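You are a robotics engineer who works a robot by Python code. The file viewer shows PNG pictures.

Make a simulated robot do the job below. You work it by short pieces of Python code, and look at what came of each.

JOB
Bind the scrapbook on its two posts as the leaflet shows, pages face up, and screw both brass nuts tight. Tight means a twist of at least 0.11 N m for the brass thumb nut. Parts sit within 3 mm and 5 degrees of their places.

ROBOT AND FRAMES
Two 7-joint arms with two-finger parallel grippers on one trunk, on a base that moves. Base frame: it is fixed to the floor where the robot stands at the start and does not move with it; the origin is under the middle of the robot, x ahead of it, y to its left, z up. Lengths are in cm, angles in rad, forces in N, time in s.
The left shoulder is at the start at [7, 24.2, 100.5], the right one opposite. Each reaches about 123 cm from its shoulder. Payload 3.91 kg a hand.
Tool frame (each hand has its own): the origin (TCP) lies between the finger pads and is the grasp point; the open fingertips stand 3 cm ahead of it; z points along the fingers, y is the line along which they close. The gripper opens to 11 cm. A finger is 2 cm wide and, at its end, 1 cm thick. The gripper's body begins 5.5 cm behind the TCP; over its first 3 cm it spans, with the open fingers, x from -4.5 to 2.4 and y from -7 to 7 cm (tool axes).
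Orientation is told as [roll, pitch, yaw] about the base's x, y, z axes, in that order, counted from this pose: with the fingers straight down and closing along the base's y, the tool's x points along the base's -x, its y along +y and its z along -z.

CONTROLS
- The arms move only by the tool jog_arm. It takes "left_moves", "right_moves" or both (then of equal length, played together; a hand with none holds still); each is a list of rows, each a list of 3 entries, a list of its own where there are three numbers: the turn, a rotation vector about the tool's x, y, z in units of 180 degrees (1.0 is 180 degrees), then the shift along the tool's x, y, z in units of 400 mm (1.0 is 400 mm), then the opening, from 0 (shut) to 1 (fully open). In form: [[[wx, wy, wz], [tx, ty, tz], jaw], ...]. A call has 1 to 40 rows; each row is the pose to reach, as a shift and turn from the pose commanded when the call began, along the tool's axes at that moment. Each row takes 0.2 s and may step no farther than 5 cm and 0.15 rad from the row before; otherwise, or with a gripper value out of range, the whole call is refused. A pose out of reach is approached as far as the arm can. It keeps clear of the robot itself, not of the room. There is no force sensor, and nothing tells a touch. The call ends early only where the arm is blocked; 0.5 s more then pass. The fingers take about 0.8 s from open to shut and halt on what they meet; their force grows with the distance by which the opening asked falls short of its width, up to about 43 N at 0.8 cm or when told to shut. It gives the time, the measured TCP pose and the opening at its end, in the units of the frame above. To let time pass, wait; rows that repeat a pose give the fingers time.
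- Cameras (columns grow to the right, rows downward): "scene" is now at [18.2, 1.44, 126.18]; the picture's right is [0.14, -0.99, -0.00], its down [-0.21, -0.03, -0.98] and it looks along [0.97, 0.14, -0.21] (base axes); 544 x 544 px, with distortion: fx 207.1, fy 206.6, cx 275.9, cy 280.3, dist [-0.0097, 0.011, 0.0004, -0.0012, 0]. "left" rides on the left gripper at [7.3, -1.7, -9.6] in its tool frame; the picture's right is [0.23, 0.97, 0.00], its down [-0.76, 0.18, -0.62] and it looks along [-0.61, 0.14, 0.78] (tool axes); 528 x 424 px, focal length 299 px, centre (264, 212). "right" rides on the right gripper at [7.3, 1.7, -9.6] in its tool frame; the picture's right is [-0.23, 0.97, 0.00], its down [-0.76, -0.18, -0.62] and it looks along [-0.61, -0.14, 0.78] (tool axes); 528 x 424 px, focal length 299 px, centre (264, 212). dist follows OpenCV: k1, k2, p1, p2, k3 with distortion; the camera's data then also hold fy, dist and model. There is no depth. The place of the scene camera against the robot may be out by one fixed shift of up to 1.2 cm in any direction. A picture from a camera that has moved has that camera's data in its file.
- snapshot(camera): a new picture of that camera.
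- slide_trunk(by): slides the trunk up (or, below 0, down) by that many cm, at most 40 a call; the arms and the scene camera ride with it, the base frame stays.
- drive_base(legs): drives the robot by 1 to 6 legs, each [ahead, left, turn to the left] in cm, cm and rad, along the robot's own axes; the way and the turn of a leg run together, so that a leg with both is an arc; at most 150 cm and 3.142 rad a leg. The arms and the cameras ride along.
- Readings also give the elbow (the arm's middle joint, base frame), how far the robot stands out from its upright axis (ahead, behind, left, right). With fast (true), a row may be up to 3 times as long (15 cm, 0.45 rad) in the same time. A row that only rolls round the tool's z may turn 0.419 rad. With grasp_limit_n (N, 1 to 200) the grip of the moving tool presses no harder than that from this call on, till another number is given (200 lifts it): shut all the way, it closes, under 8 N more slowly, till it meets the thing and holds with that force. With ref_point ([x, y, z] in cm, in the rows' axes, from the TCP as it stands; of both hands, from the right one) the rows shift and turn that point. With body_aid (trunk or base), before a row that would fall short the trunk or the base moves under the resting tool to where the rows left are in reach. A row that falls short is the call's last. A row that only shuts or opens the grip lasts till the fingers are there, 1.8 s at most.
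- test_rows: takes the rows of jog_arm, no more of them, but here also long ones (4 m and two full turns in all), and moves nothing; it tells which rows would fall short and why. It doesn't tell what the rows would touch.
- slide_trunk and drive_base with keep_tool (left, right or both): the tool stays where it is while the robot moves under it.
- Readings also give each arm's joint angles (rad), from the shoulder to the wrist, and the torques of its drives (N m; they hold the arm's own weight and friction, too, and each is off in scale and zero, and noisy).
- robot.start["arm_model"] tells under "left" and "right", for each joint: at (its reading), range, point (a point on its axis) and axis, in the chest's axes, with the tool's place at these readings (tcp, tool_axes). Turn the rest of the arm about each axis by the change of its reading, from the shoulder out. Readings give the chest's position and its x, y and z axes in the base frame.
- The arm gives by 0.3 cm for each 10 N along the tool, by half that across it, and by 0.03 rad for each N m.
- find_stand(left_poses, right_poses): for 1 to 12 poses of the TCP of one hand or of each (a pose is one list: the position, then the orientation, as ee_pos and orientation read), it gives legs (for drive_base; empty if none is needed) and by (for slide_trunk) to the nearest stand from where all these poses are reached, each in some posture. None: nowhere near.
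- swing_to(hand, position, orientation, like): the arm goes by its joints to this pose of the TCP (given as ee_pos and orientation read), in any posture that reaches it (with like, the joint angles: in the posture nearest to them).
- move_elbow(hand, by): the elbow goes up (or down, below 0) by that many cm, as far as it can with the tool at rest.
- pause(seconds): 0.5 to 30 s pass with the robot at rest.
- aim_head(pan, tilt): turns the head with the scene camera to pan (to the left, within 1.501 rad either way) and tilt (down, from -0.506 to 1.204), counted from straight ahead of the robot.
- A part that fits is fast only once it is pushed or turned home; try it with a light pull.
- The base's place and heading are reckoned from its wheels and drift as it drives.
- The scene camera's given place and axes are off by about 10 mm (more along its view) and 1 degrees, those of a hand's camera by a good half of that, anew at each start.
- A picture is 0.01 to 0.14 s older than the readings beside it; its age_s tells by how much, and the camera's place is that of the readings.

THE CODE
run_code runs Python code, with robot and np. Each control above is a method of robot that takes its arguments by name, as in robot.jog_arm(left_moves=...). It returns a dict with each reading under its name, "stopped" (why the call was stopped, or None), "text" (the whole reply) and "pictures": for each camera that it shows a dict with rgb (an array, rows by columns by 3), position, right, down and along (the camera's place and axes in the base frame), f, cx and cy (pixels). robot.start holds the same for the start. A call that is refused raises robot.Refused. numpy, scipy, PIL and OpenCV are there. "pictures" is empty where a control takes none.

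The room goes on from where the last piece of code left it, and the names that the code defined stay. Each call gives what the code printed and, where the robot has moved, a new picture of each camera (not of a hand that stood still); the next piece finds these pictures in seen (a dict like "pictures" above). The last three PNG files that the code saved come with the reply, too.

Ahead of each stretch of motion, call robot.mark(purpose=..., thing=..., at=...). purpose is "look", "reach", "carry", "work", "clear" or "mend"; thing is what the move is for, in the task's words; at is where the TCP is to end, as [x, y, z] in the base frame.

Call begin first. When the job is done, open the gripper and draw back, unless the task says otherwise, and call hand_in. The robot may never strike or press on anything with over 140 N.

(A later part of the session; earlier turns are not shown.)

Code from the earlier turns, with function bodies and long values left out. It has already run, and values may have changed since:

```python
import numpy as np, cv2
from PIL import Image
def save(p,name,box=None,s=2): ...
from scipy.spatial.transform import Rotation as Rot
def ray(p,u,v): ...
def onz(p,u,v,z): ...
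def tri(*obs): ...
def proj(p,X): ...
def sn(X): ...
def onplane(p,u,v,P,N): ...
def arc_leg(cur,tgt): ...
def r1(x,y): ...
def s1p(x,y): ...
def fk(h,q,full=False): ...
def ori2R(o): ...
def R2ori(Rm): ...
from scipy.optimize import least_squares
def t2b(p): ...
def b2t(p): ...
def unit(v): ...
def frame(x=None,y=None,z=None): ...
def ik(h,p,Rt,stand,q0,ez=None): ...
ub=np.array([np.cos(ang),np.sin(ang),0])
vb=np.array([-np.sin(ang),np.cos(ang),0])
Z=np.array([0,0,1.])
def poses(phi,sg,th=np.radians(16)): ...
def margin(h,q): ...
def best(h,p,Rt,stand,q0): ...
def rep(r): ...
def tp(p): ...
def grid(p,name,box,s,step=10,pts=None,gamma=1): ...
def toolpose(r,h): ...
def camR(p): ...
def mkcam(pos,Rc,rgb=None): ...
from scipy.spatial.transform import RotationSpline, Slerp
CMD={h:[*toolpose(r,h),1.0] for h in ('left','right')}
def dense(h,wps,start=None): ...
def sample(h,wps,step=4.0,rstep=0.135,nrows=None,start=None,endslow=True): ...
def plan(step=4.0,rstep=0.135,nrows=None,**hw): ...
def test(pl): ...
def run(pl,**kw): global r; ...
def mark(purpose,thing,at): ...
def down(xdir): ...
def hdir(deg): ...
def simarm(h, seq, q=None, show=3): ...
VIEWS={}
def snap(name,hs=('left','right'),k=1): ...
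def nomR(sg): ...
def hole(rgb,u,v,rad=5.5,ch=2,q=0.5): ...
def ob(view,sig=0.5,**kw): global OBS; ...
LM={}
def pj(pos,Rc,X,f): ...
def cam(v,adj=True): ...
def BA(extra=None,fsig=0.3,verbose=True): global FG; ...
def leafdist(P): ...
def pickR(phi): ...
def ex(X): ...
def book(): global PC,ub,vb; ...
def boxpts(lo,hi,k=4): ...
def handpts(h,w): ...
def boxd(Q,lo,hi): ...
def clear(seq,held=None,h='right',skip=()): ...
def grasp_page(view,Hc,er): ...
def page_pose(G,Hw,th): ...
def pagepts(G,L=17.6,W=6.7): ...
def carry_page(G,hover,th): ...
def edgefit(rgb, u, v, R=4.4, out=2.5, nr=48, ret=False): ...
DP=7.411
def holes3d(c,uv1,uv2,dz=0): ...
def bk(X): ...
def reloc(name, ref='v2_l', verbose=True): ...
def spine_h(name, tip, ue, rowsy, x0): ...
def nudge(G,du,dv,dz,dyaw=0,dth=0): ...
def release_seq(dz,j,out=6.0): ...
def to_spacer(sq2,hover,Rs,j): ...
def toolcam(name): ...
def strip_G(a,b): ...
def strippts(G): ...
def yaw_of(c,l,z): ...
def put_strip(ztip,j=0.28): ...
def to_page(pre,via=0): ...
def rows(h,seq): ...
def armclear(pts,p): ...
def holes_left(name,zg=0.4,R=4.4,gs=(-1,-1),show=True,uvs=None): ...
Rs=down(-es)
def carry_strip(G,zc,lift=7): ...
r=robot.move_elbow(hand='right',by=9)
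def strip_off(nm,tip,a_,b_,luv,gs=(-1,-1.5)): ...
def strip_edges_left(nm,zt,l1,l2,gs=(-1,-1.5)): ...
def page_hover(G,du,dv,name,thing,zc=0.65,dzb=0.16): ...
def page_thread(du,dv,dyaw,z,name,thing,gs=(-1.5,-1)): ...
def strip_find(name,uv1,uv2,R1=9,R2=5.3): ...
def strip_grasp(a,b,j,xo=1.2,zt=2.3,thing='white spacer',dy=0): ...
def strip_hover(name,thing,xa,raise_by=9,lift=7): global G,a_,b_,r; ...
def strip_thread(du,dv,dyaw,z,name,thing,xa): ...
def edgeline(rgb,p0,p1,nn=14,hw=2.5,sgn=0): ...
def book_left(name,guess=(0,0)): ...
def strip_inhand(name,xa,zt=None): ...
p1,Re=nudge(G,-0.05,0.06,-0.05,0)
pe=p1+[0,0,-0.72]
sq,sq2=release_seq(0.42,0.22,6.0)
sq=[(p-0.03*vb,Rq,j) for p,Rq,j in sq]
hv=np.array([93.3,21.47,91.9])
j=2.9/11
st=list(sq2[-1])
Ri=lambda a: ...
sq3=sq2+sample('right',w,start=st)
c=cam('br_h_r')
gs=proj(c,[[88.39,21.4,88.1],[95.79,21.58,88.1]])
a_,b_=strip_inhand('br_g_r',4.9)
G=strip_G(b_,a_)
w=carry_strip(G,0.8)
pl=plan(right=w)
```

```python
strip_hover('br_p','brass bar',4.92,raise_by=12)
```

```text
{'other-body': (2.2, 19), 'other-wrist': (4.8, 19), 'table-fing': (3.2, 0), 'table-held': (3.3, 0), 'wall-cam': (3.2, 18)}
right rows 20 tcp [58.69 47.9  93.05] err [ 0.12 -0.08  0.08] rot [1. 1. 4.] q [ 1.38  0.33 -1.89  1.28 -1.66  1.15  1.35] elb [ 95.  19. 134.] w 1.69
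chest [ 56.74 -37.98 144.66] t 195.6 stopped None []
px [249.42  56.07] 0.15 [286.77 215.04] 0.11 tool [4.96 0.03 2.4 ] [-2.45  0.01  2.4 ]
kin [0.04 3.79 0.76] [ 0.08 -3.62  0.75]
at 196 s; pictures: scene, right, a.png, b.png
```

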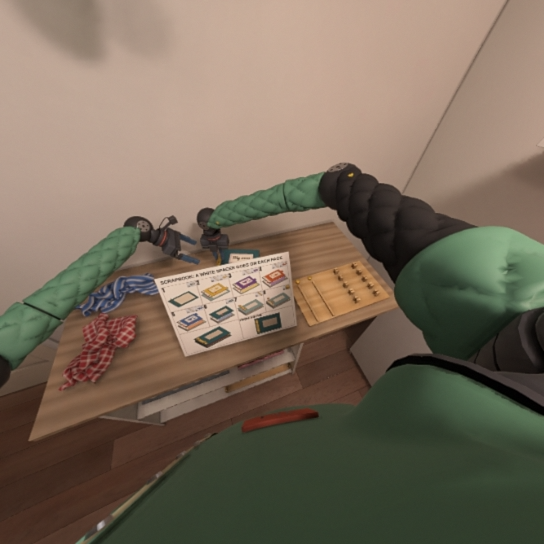

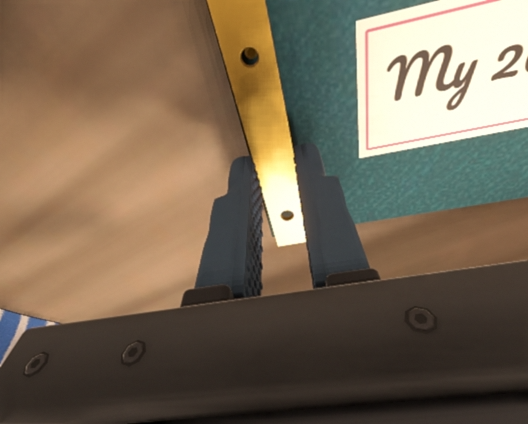

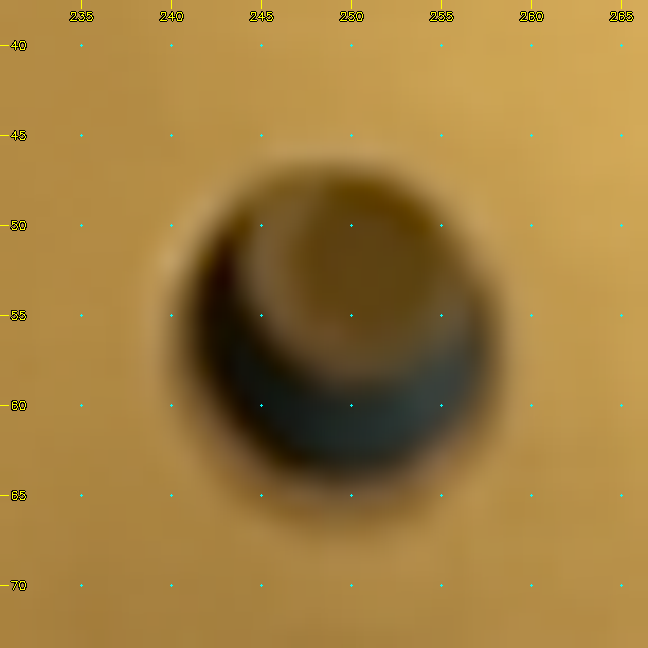

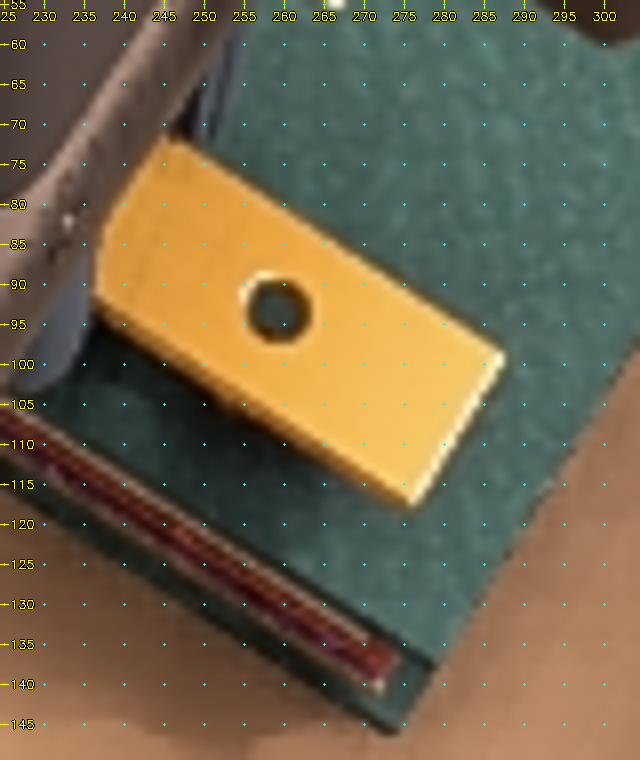

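```python
strip_off('br_p',(250.3,51.3),a_,b_,(259.2,93.2),gs=(-0.5,-1.5))
c=cam('br_p_r');v=VIEWS['br_p_r'];dfar=bk(v['p']+v['R']@a_)-bk(onz(c,250.3,51.3,PC[2]))
if np.abs(dfar[:2]).max()<0.1: strip_thread(-dfar[0]*0.6-0.01,-dfar[1]*0.8,-0.003,0.76,'br_q','brass bar',4.95)
```

```text
far: tip [0.04 3.8  0.  ] hole-tip [-0.   -0.01  0.76] kin yaw 0.0052
book [0.1  0.21] 0.0038 [0.12 0.16] near px (array([259.4,  93.5]), np.float64(3.95722323964151), np.float64(0.06960168247031163)) hole-tip [ 0.03 -0.06  0.75]
right rows 4 tcp [58.78 47.98 92.36] err [ 0.22 -0.01  0.25] rot [ 1. -0. -2.] q [ 1.37  0.33 -1.89  1.26 -1.66  1.14  1.36] elb [ 95.  19. 133.] w 1.69
chest [ 56.72 -37.98 144.66] t 196.8 stopped None []
px [249.48  57.1 ] 0.07 [286.88 215.55] 0.09 tool [4.92 0.02 2.4 ] [-2.49  0.01  2.4 ]
at 197 s; pictures: scene, right, b.png, a.png
```

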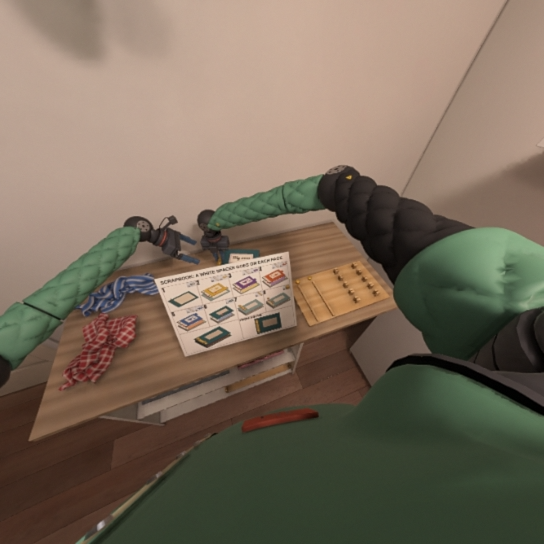

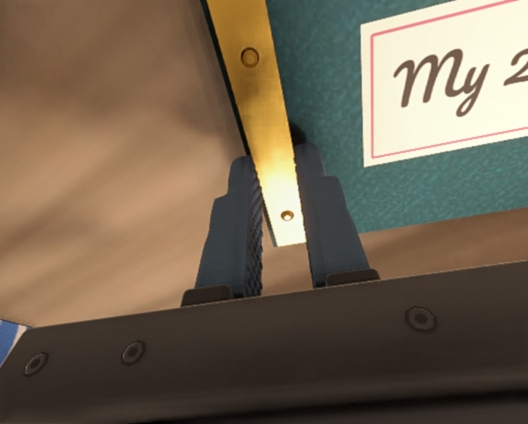

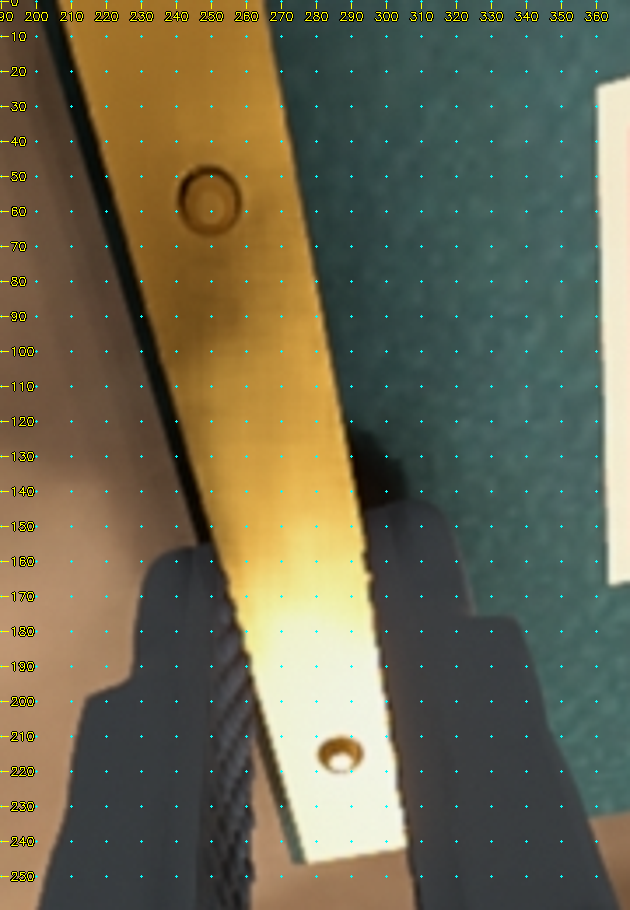

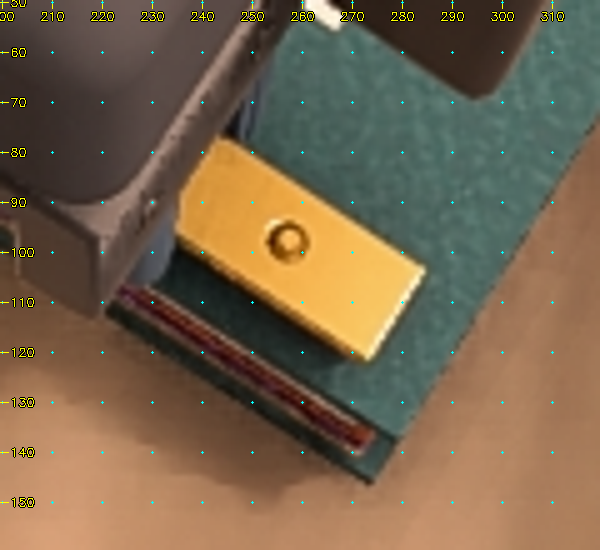

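```python
sq=put_strip(88.88,2.7/11);sq=[(p-0.02*ub,Rq,j) for p,Rq,j in sq]
mark("work","brass bar",sq[-1][0]);run({'right':sq});V=snap('br_r',k=3)
ims=[]
for nm,box in (('s3_f_r',(420,112,492,184)),('s3_g_r',(430,128,502,200)),('br_g_r',(330,145,402,217)),('br_g_r',(328,10,400,82))):
    grid(VIEWS[nm],'t.png',box,9,step=10,gamma=0.9);ims.append(np.array(Image.open('t.png')))
Image.fromarray(np.vstack([np.hstack(ims[:2]),np.hstack(ims[2:])])).save('a.png')
grid(VIEWS['br_r_r'],'b.png',(190,0,370,260),3.5)
```

```text
right rows 2 tcp [58.69 48.04 91.78] err [0.13 0.05 0.15] rot [-1.  0. -2.] q [ 1.36  0.32 -1.89  1.25 -1.66  1.14  1.35] elb [ 95.  19. 133.] w 2.68
chest [ 56.71 -37.99 144.66] t 197.4 stopped None []
at 197 s; pictures: scene, right, t.png, a.png, b.png
```

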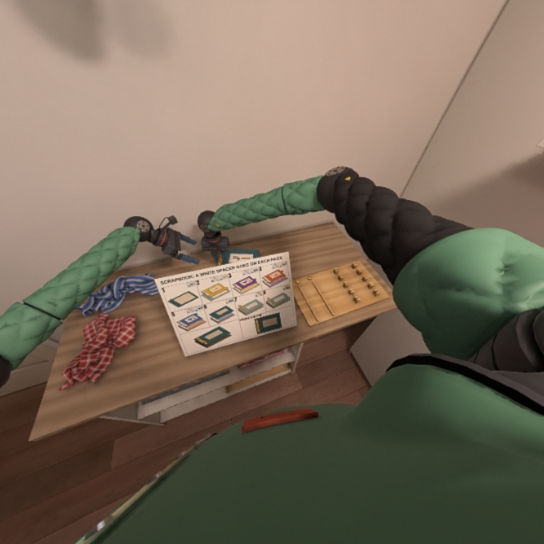

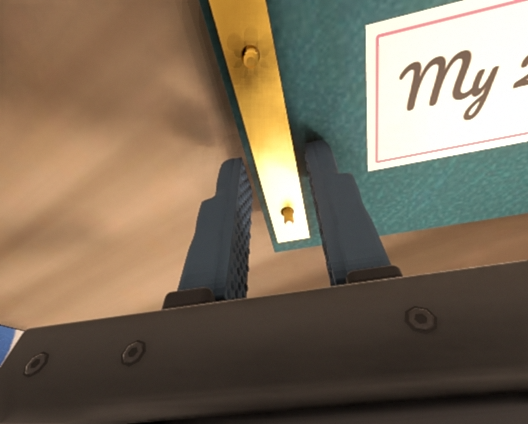

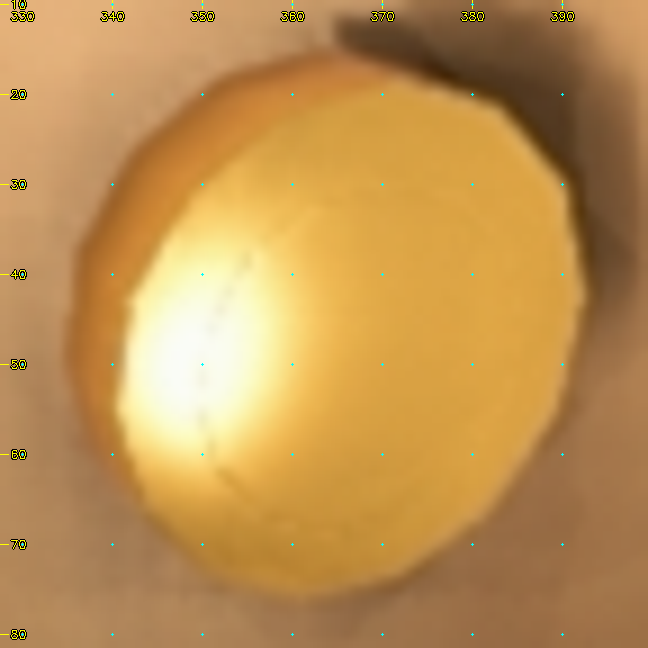

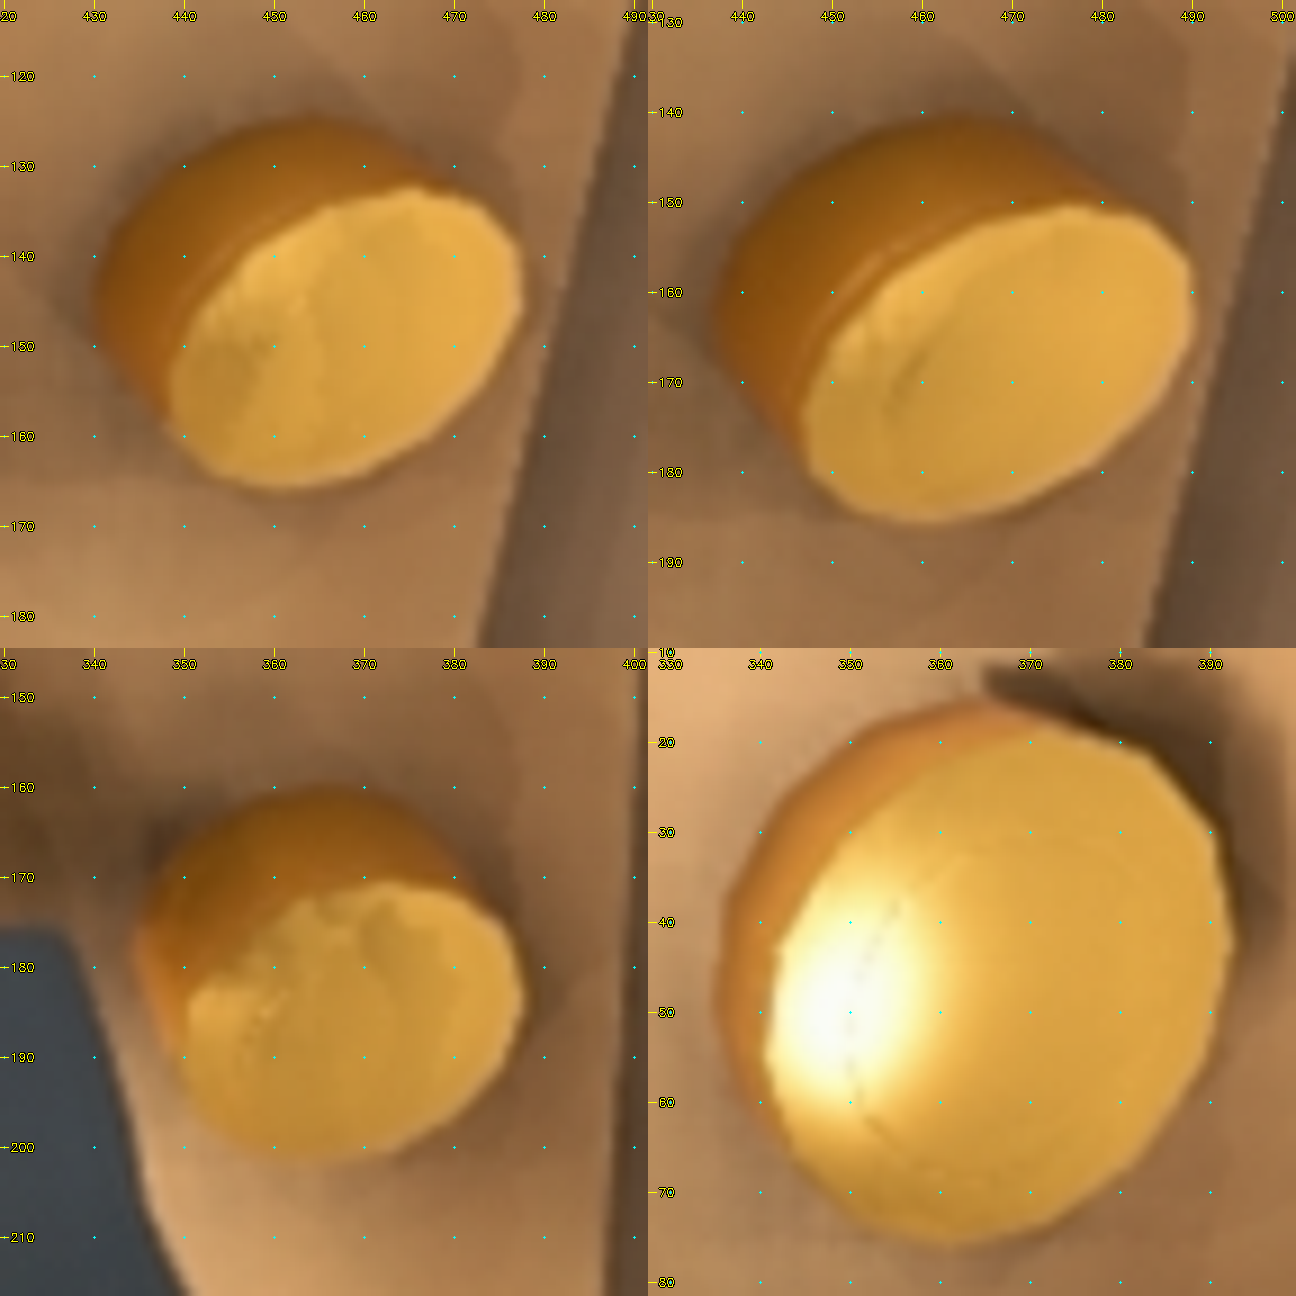

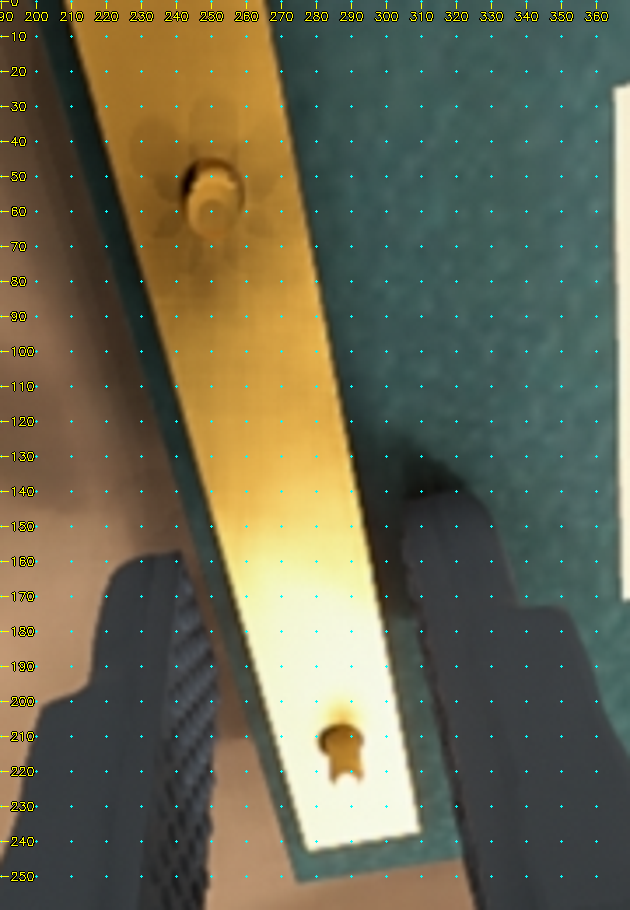

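```python
rim={'s3_f_r':[(438.3,154),(441,146),(447,139.5),(456,134.3),(465,132.6),(473,134.5),(477.3,141),(476.5,149),(471,156.5),(461,163.5),(451,165.8),(443,164)],
's3_g_r':[(446.8,174),(450,165),(457,157),(466,152.3),(476,150.5),(485,152),(490,159),(489.5,167),(483,176),(472,183.3),(460,185.4),(451,183)],
'br_g_r':[(350.5,185),(356,176.5),(364,171.8),(373,170.5),(382,173),(387.8,181),(386,190),(379,197.5),(367,201.7),(356,199.3),(351,193)]}
bot={'s3_f_r':[(430,145),(433,136),(443,127.3),(454,124.5)],'s3_g_r':[(436.5,163),(440,153),(451,143.5),(464,140.3)],'br_g_r':[(344.5,178),(348,169),(356,162),(366,159.7),(376,162.5)]}
n1=[(341,53),(343,41),(351,29.5),(361,21.5),(372,18.3),(383,21.5),(390.5,31),(392.5,42),(389.5,55),(381,67),(371,74),(360,76),(350,73),(343.5,65)]
for nm in rim:
    def f(x):
        return [np.linalg.norm(onz(cam(nm),*uv,x[2])[:2]-x[:2])-x[3] for uv in rim[nm]]+[np.linalg.norm(onz(cam(nm),*uv,86.82)[:2]-x[:2])-x[3] for uv in bot[nm]]
    s=least_squares(f,[95.4,25.5,87.8,1]);print(nm,s.x,np.std(s.fun).round(3))
s1_=least_squares(lambda x:[np.linalg.norm(onz(cam('br_g_r'),*uv,s.x[2])[:2]-x[:2])-x[2] for uv in n1],[89,25.4,1]);print(s1_.x)
tc=toolcam('br_r_r');v=VIEWS['br_r_r']
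a,b=holes3d(tc,(250.3,54.3),(287,211.3));print('bar top',v['p']+v['R']@a,v['p']+v['R']@b)
a,b=holes3d(tc,(250,61.5),(288.3,222.5));print('tips',v['p']+v['R']@a,v['p']+v['R']@b)
print([robot.snapshot(camera='right').get('right_joint torques') for i in range(4)])
print(r['right_joint torques'])
```

```text
s3_f_r [95.09 25.61 87.82  0.91] 0.009
s3_g_r [95.   25.6  87.83  0.91] 0.016
br_g_r [94.96 25.62 87.84  0.89] 0.017
[88.97 25.45  0.89]
bar top [60.45 52.57 89.11] [57.83 45.64 89.11]
tips [60.43 52.51 89.9 ] [57.81 45.58 89.91]
[None, None, None, None]
[58.8, -1.28, 12.75, 3.37, -0.57, -0.26, 0.37]
at 197 s; pictures: none, as the robot has not moved
```

```python
a=np.radians(57);RL2=frame(x=[np.cos(a),0,np.sin(a)],z=[np.sin(a),0,-np.cos(a)])
pL2=np.array([39.5,47.5,109])-RL2@np.array([7.3,-1.7,-9.6]);print(pL2)
NUT=[np.array([95.0,25.6,87.83]),np.array([88.97,25.45,87.83])]
def to_nut(N_,a0,j=2.9/11):
    p0=CMD['right'][0];hv=np.r_[N_[:2],92.0];Ri=lambda a: down(hdir(a0+(270-a0)*a))
    return [(p0+[0,0,2.5],CMD['right'][1],None),(p0+[6,-1.5,6.5],Ri(0.08),None),([76,42,99.5],Ri(0.4),j),([max(N_[0]-3,89),34,99],Ri(0.75),j),(hv+[0,1,3],Ri(0.97),j),(hv,Ri(1),j)]
w=to_nut(NUT[0],69.3)
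pl=plan(right=w,rstep=0.145);k=len(pl['right'])
sl=sample('left',[(pL2,RL2,1)],nrows=8);pl['left']=sl+[sl[-1]]*(k-len(sl))
print(k);clear(pl['right']);print(test(pl));q=simarm('right',pl['right'],show=6);q=simarm('left',sl,show=8)
oldL=CMD['left'];CMD['left']=[pL2,RL2,1.0]
for P_,a1 in ((LM['t1'],-20),(LM['t2'],145)):
    sq=[(np.r_[P_[:2],92.1],down(hdir(a)),0.25) for a in np.linspace(312,a1,24)];clear(sq)
CMD['left']=oldL
```

```text
[43.58 45.8  97.65]
27
{'other-body': (2.1, 0), 'other-fing': (4.9, 0), 'other-wrist': (4.9, 0), 'table-fing': (2.9, 26), 'wall-cam': (3.2, 0)}
every row is in reach
0 [58.6 48.  93.8] res 0.0 [ 1.37  0.33 -1.89  1.29 -1.65  1.16  1.36] elb [ 95.  20. 133.] wr [ 59.  48. 113.] [15.8, 99.0]
6 [70.6 44.4 99.2] res 0.0 [ 1.46  0.57 -1.92  1.53 -1.65  1.17  0.54] elb [107.  16. 138.] wr [ 71.  44. 118.] [18.6, 99.0]
12 [79.6 40.6 99.5] res 0.0 [ 1.49  0.73 -1.97  1.66 -1.66  1.14 -0.35] elb [114.  12. 140.] wr [ 80.  41. 118.] [18.3, 99.0]
18 [91.2 34.8 99.1] res 0.0 [ 1.53  0.94 -2.04  1.78 -1.7   1.09 -1.29] elb [123.   4. 141.] wr [ 91.  35. 118.] [18.4, 99.0]
24 [95.  26.9 95.3] res 0.0 [ 1.53  1.05 -2.14  1.9  -1.8   1.02 -2.09] elb [126.  -2. 141.] wr [ 95.  27. 114.] [15.8, 99.0]
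26 [95.  25.6 92. ] res 0.0 [ 1.49  1.04 -2.16  1.89 -1.84  0.97 -2.2 ] elb [126.  -1. 140.] wr [ 95.  26. 111.] [15.6, 99.0]
0 [ 48.2  46.  100.4] res 0.0 [ 0.84  0.58 -1.    1.46  1.6  -1.14  2.13] elb [  5.   6. 114.] wr [ 35.  46. 114.] [18.1, 99.0]
7 [43.6 45.8 97.6] res 0.0 [ 0.72  0.6  -0.87  1.39  1.82 -1.11  1.88] elb [  4.   2. 111.] wr [ 28.  46. 108.] [22.3, 99.0]
{'table-fing': (3.0, 0), 'wall-cam': (4.6, 14)}
{'table-fing': (3.0, 0), 'wall-body': (1.7, 22), 'wall-cam': (-0.5, 23), 'wall-fing': (4.8, 15), 'wall-wrist': (2.8, 12)}
at 197 s; pictures: scene
```

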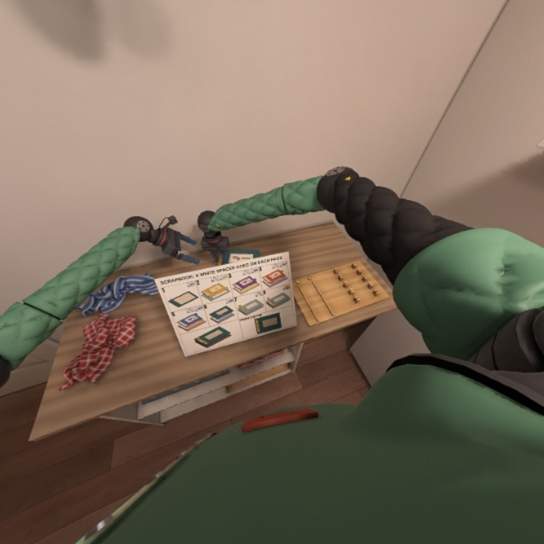

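```python
mark("reach","brass thumb nut",w[-1][0]);run(pl);V=snap('n1_h',k=4)
def circ(C,r_,k=14): a=np.linspace(0,2*np.pi,k,endpoint=False);return np.array(C)+r_*np.stack([np.cos(a),np.sin(a),0*a],1)
c=cam('n1_h_r')
grid(VIEWS['n1_h_r'],'a.png',(225,105,325,205),9,pts=proj(c,circ(NUT[0],0.9)))
cl=cam('n1_h_l')
grid(VIEWS['n1_h_l'],'b.png',(130,10,330,160),6,pts=proj(cl,[[60.43,52.53,89.9],[57.81,45.6,89.9],LM['A'],LM['B']]))
```

```text
right rows 27 tcp [95.02 25.66 92.2 ] err [0.02 0.06 0.2 ] rot [ 0. -4.  0.] q [ 1.5   1.04 -2.15  1.89 -1.85  0.98 -2.19] elb [126.  -2. 140.] w 2.79
left rows 27 tcp [43.46 45.64 98.09] err [-0.11 -0.16  0.44] rot [ 2. -3. -0.] q [ 0.73  0.59 -0.86  1.37  1.82 -1.13  1.86] elb [  5.   0. 111.] w 10.97
chest [ 57.26 -38.24 144.54] t 203.9 stopped None []
at 204 s; pictures: scene, right, left, a.png, b.png
```

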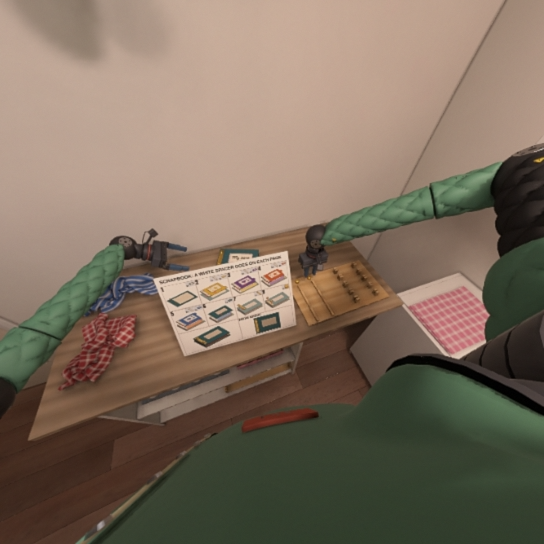

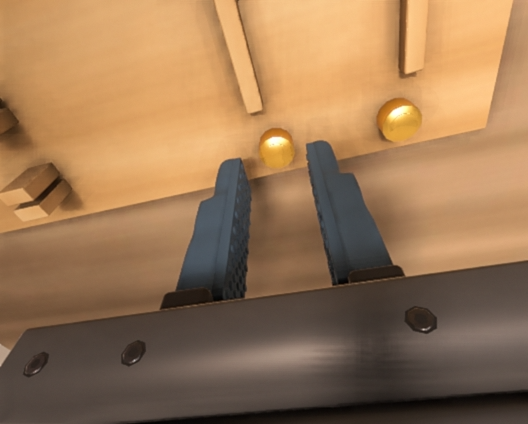

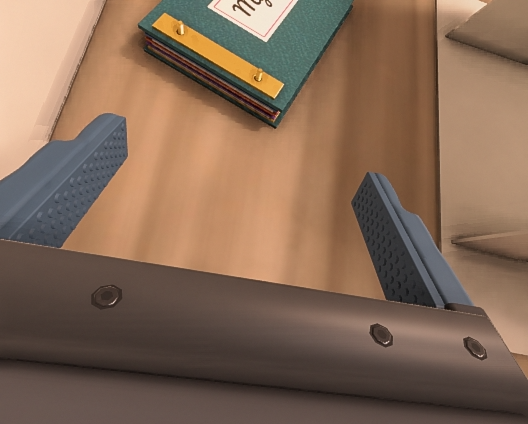

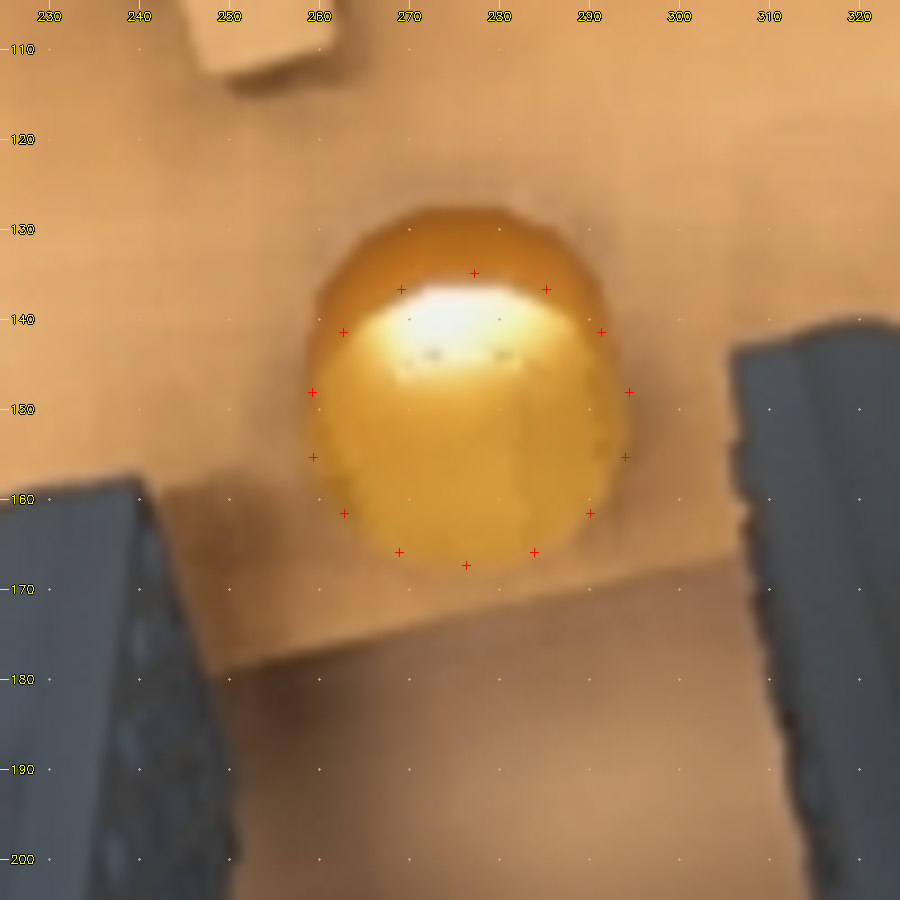

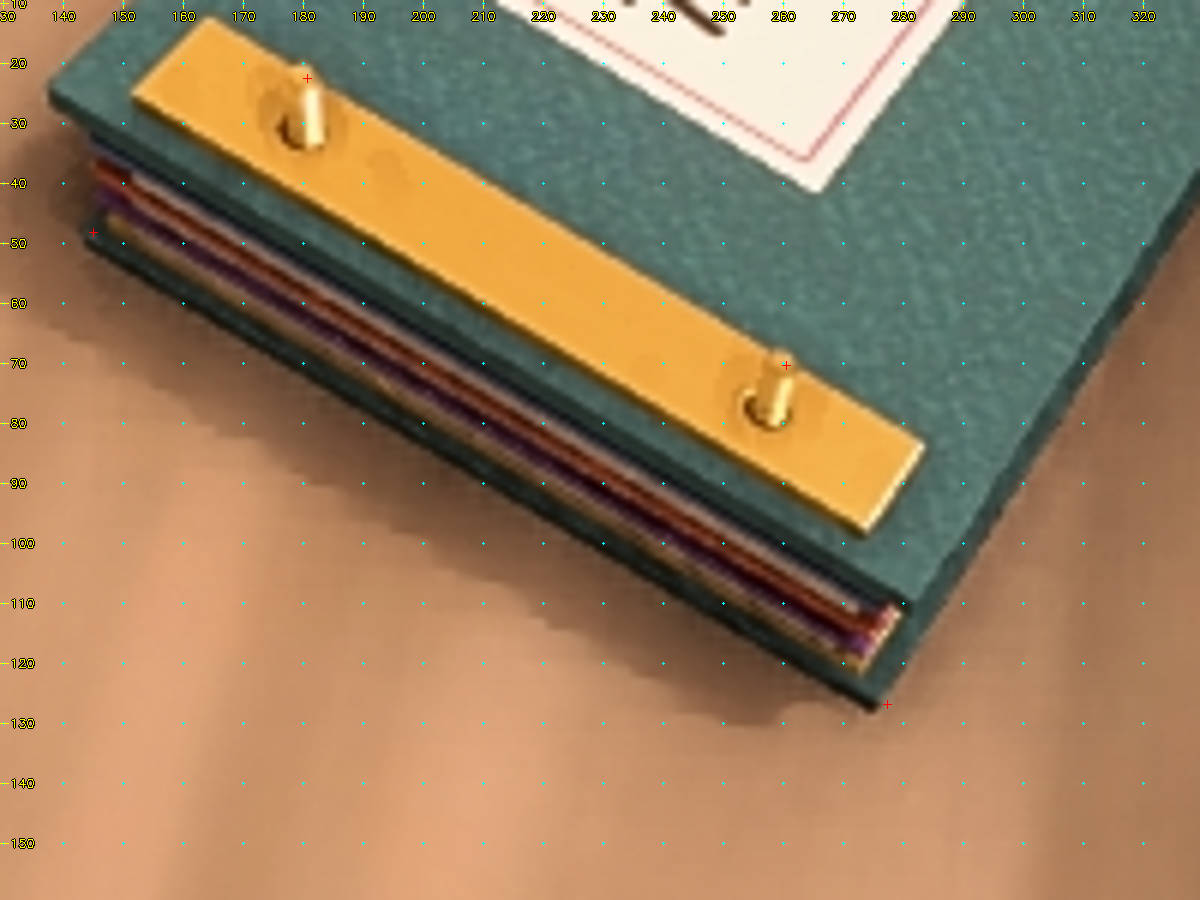

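```python
def nut_in_tool(name,top,bottom,left,right,z):
    tc=toolcam(name);P=[onz(tc,*uv,z) for uv in (top,bottom,left,right)]
    s=least_squares(lambda x:[np.linalg.norm(p[:2]-x[:2])-x[2] for p in P],[0,0,0.9]);return s.x
v=VIEWS['n1_h_r'];zt=v['p'][2]-87.83
x=nut_in_tool('n1_h_r',(276.5,136.3),(276.3,168.5),(259,152),(294.4,152),zt);print(x,zt)
def nut_grasp(x,zt,F=15):
    p0,Rq,j=CMD['right'];g=p0+Rq@np.array([x[0],x[1],zt-2.03]);h=p0[2]-g[2]
    sq=[(g+[0,0,h*0.7],Rq,j),(g+[0,0,h*0.35],Rq,j),(g+[0,0,h*0.1],Rq,j),(g,Rq,j),(g,Rq,j),(g,Rq,0)]
    mark("reach","brass thumb nut",g);run({'right':sq},grasp_limit_n=F)
nut_grasp(x,zt);V=snap('n1_g',('right',),k=4)
tc=toolcam('n1_g_r')
grid(VIEWS['n1_g_r'],'a.png',(230,125,330,215),9,pts=proj(tc,np.vstack([circ([0,0,2.03],0.9),circ([0,0,3.03],0.9)])))
```

```text
[-0.    0.05  0.9 ] 4.408992460623708
right rows 6 tcp [94.89 25.54 89.84] err [-0.05 -0.07  0.22] rot [ 1.  2. -1.] q [ 1.47  1.02 -2.15  1.86 -1.86  0.95 -2.18] elb [126.  -2. 139.] w 1.73
chest [ 57.26 -38.26 144.55] t 206.4 stopped None []
at 206 s; pictures: scene, right, a.png
```

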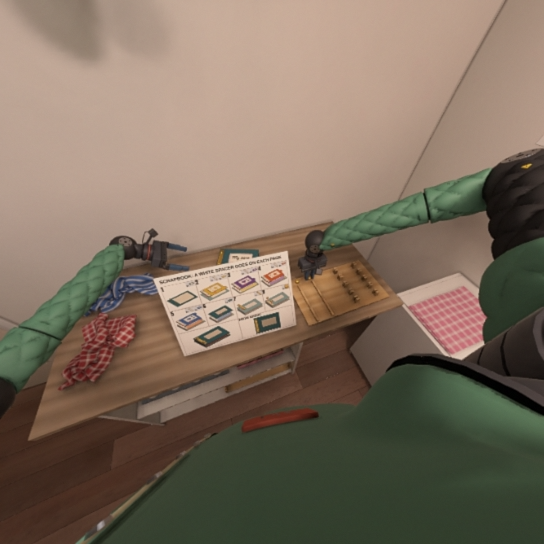

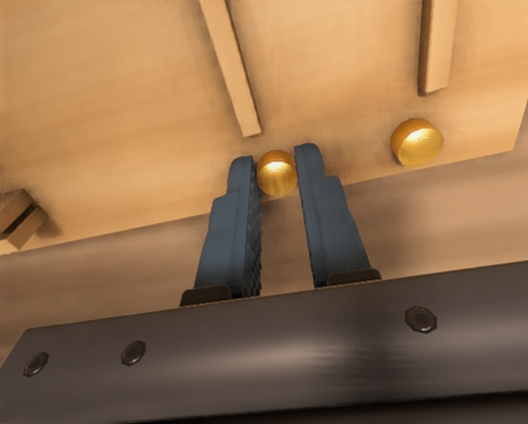

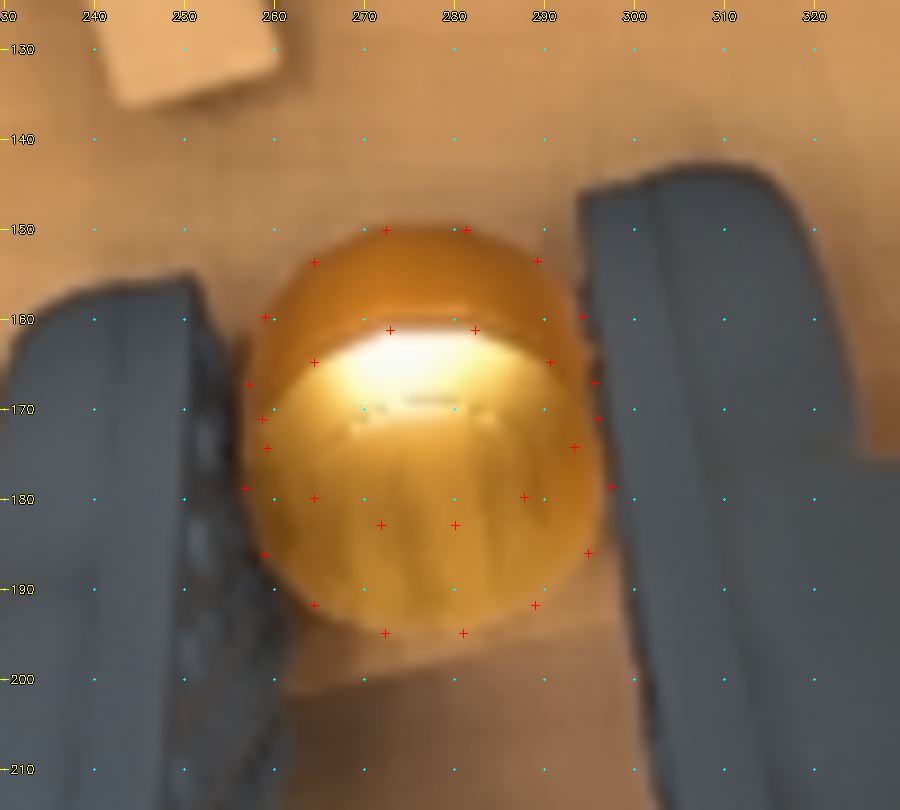

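```python
T1=np.array([57.81,45.59,89.9]);T2=np.array([60.43,52.53,89.9])
def carry_nut(T,psi,off):
    g=CMD['right'][0];pe=T+[0,0,3.03+0.35]-off;Ri=lambda a: down(hdir(270+(psi-270)*a))
    return [(g+[0,0,2.5],Ri(0),0),(g+[-0.5,5,7],Ri(0.1),0),([82,42,98],Ri(0.55),0),(pe+[5,0,3.5],Ri(0.95),0),(pe+[0,0,1.6],Ri(1),0),(pe,Ri(1),0)]
w=carry_nut(T1,308,np.array([0.12,-0.03,0.16]));pl=plan(right=w);clear(pl['right']);print(test(pl));q=simarm('right',pl['right'],show=5)
```

```text
{'table-fing': (2.7, 0)}
every row is in reach
0 [94.9 25.6 91.8] res 0.0 [ 1.48  1.03 -2.15  1.89 -1.85  0.98 -2.19] elb [126.  -1. 140.] wr [ 95.  26. 111.] [15.6, 99.0]
5 [86.4 39.7 97.9] res 0.0 [ 1.53  0.8  -2.06  1.65 -1.64  1.07 -2.54] elb [118.   9. 141.] wr [ 86.  40. 117.] [19.6, 99.0]
10 [67.6 45.3 97.2] res 0.0 [ 1.49  0.48 -2.    1.46 -1.59  1.1  -2.7 ] elb [103.  18. 139.] wr [ 68.  45. 116.] [18.5, 99.0]
14 [57.7 45.6 93.1] res 0.0 [ 1.43  0.31 -1.99  1.33 -1.59  1.09 -2.75] elb [ 94.  21. 135.] wr [ 58.  46. 112.] [16.3, 99.0]
at 206 s; pictures: scene
```

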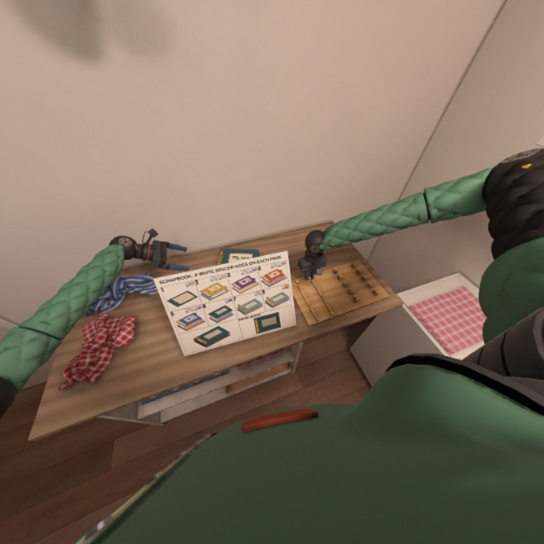

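```python
w=carry_nut(T1,315,np.array([0.12,-0.03,0.16]));pl=plan(right=w)
mark("carry","brass thumb nut",w[-1][0]);run(pl);V=snap('n1_p',k=4)
c=cam('n1_p_r');v=VIEWS['n1_p_r'];print('nut bottom',v['p']+v['R']@np.array([0,0,3.03])-T1,r['right_joint torques'])
grid(v,'a.png',(120,90,360,260),5.5,pts=proj(c,np.vstack([T1,T2,T1-[0,0,0.79],T2-[0,0,0.79]])))
cl=cam('n1_h_l')
grid(VIEWS['n1_p_l'],'b.png',(210,20,310,120),9,pts=np.vstack([proj(cl,circ(T1+[0,0,0.35],0.9))+[-0.7,0],[[259.8,70.3]]]))
```

```text
right rows 15 tcp [57.64 45.51 93.27] err [-0.05 -0.11  0.15] rot [ 1. -6. -0.] q [ 1.45  0.31 -2.01  1.34 -1.59  1.08 -2.86] elb [ 94.  20. 137.] w 1.73
chest [ 56.93 -38.02 144.51] t 210.5 stopped None []
nut bottom [-0.16 -0.02  0.35] [60.0, -0.95, 11.97, 0.76, -0.56, -0.11, 0.22]
at 210 s; pictures: scene, right, a.png, b.png
```

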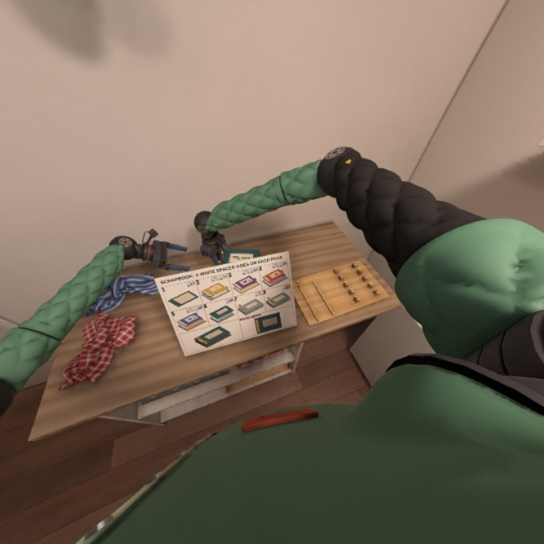

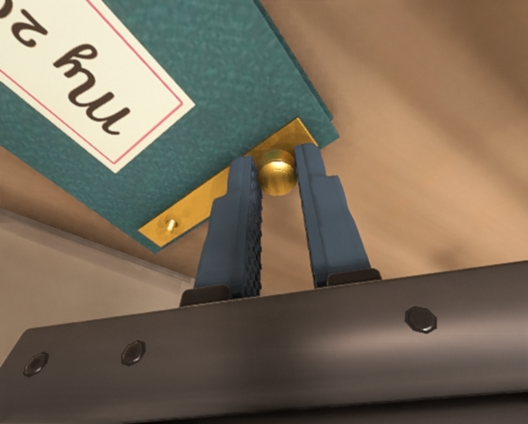

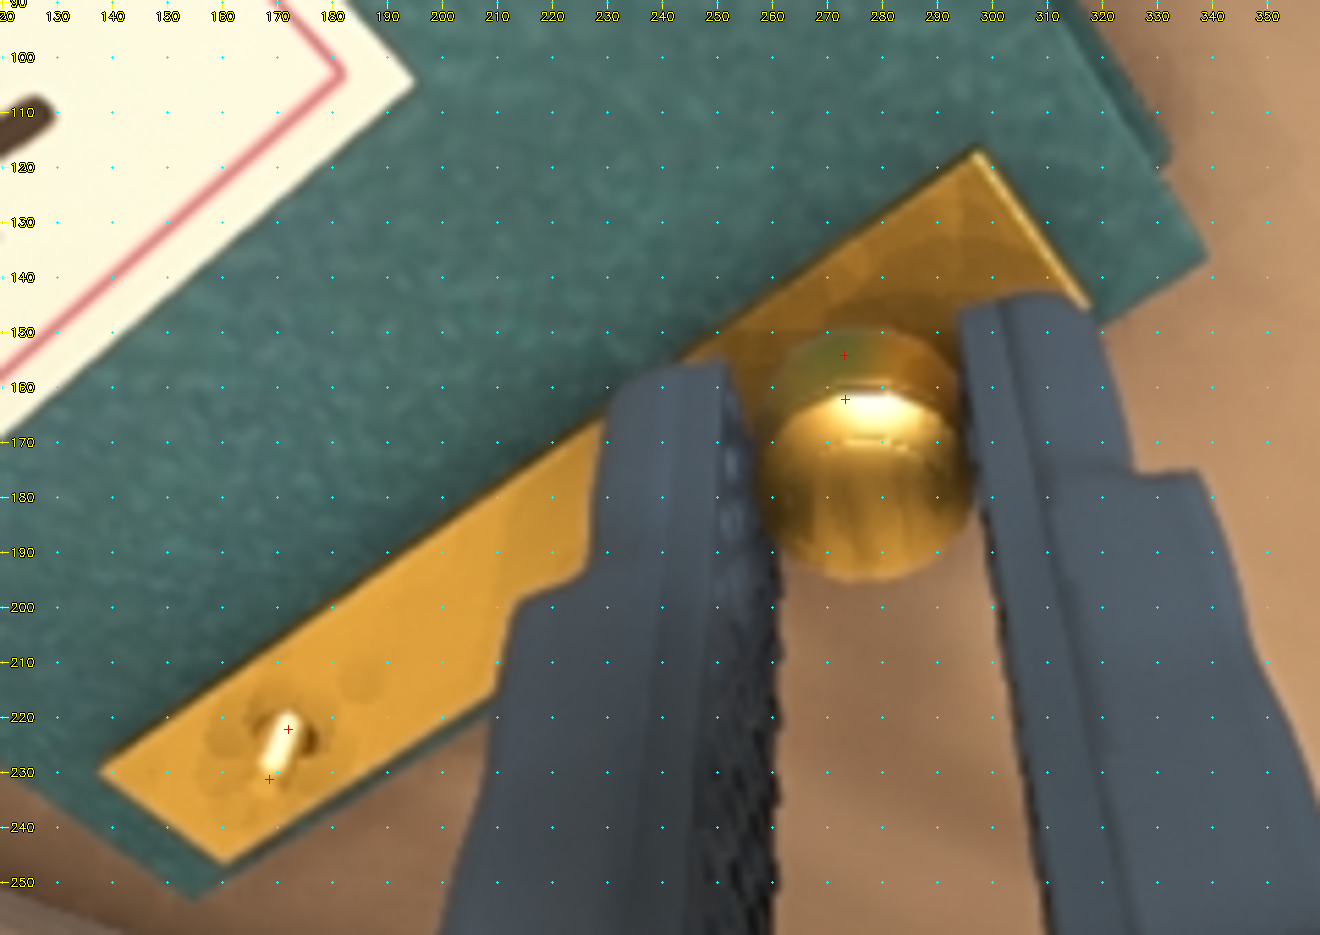

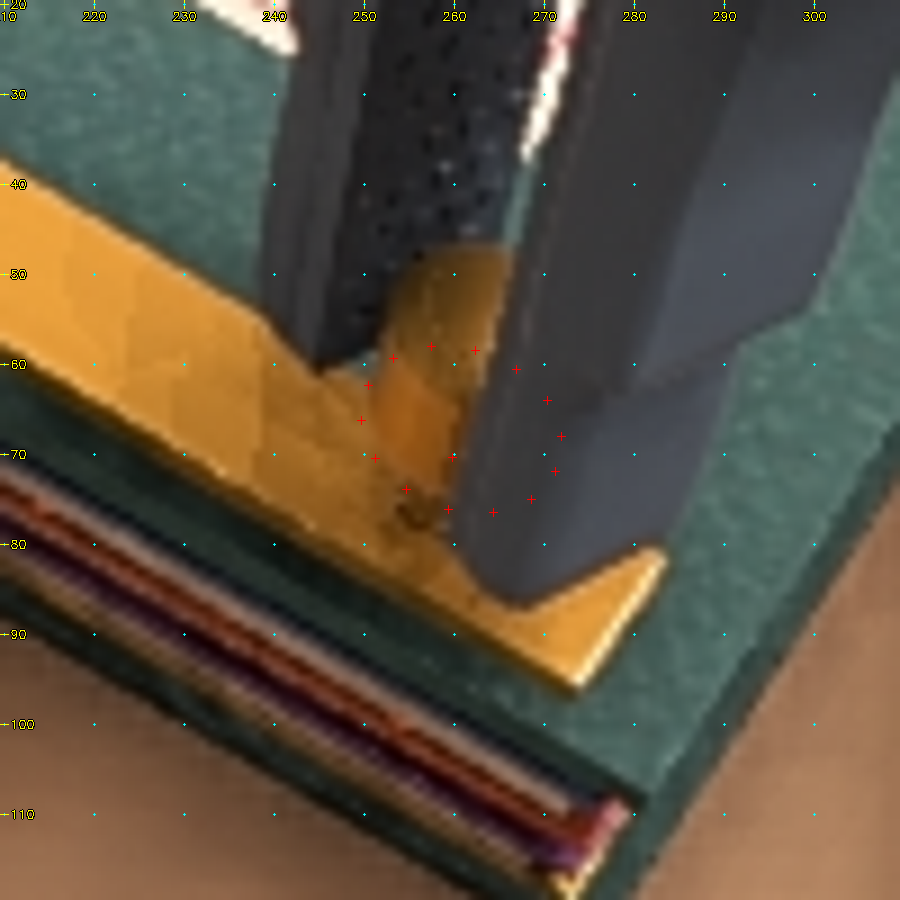

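```python
c=cam('n1_p_r');rgb=VIEWS['n1_p_r']['rgb']
def isect(l1,l2):
    a,b=l1[0],l1[1]-l1[0];c_,d=l2[0],l2[1]-l2[0];t=np.linalg.solve(np.stack([b,-d],1),c_-a);return a+t[0]*b
li=edgeline(rgb,(145,224.5),(222,170),hw=2);li2=edgeline(rgb,(255,146.5),(293,119.5),hw=2);lf=edgeline(rgb,(141,232.5),(157,244),hw=2,nn=6);ln=edgeline(rgb,(300.5,119.5),(315,140),hw=2,nn=6);lo=edgeline(rgb,(165,243),(205,218),hw=2)
LI=(li[0],li2[1]);cs=[isect(LI,ln),isect(LI,lf),isect(lo,lf)];print(cs)
for z in (89.0,89.11,89.2):
    P=[onz(c,*uv,z) for uv in cs];vv=unit(P[1]-P[0]);uu=np.cross(vv,Z);Lb=np.linalg.norm(P[1]-P[0]);Wb=(P[1]-P[2])@uu
    ctr=(P[0]+P[1])/2-uu*Wb/2;print(z,round(Lb,2),round(Wb,2),'h1',ctr-vv*DP/2,'h2',ctr+vv*DP/2,'hole2 seen',onz(c,171.8,222.5,z))
cb=cam('br_r_r');rb=VIEWS['br_r_r']['rgb'];print('bar end',[onz(cb,*uv,89.11) for uv in ((277.3,242.5),(310,237))])
print('nut',v['p']+v['R']@np.array([0,0,3.03]))
```

```text
[array([297.75, 116.79]), array([137.01, 229.84]), array([160.28, 246.77])]
89.0 11.69 1.83 h1 [57.76 45.76 89.  ] h2 [60.38 52.69 89.  ] hole2 seen [60.41 52.66 89.  ]
89.11 11.6 1.81 h1 [57.78 45.68 89.11] h2 [60.41 52.61 89.11] hole2 seen [60.43 52.55 89.11]
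89.2 11.52 1.8 h1 [57.8  45.62 89.2 ] h2 [60.43 52.55 89.2 ] hole2 seen [60.44 52.47 89.2 ]
bar end [array([56.23, 44.03, 89.11]), array([57.94, 43.4 , 89.11])]
nut [57.65 45.57 90.25]
at 210 s; pictures: none, as the robot has not moved
```

```python
def tq(): return np.array(r['right_joint torques'])
p0,Rq,_=CMD['right'];p1=p0+[0.13,0.03,-0.1];pe=p1+[0,0,-0.47]
mark("work","brass thumb nut",pe)
run({'right':[(p1,Rq,0),(p1-[0,0,0.08],Rq,0),(p1-[0,0,0.28],Rq,0),(pe,Rq,0)]});V=snap('n1_q',k=4);print(tq())
def pair(n1,n2,box,s,name,gamma=1):
    ims=[]
    for nm in (n1,n2): grid(VIEWS[nm],'/tmp/t.png',box,s,gamma=gamma);ims.append(np.array(Image.open('/tmp/t.png')))
    Image.fromarray(np.hstack(ims)).save(name)
pair('n1_p_r','n1_q_r',(240,105,330,205),7.5,'a.png');pair('n1_p_l','n1_q_l',(225,35,305,125),8,'b.png')
```

```text
right rows 4 tcp [57.77 45.61 92.8 ] err [-0.05 -0.04  0.25] rot [ 1. -6. -0.] q [ 1.45  0.31 -2.01  1.34 -1.6   1.07 -2.86] elb [ 94.  19. 137.] w 1.73
chest [ 56.93 -38.02 144.52] t 211.3 stopped None []
[55.91 -0.59 10.8   2.77 -0.25 -0.1   0.36]
at 211 s; pictures: scene, right, a.png, t.png, b.png
```

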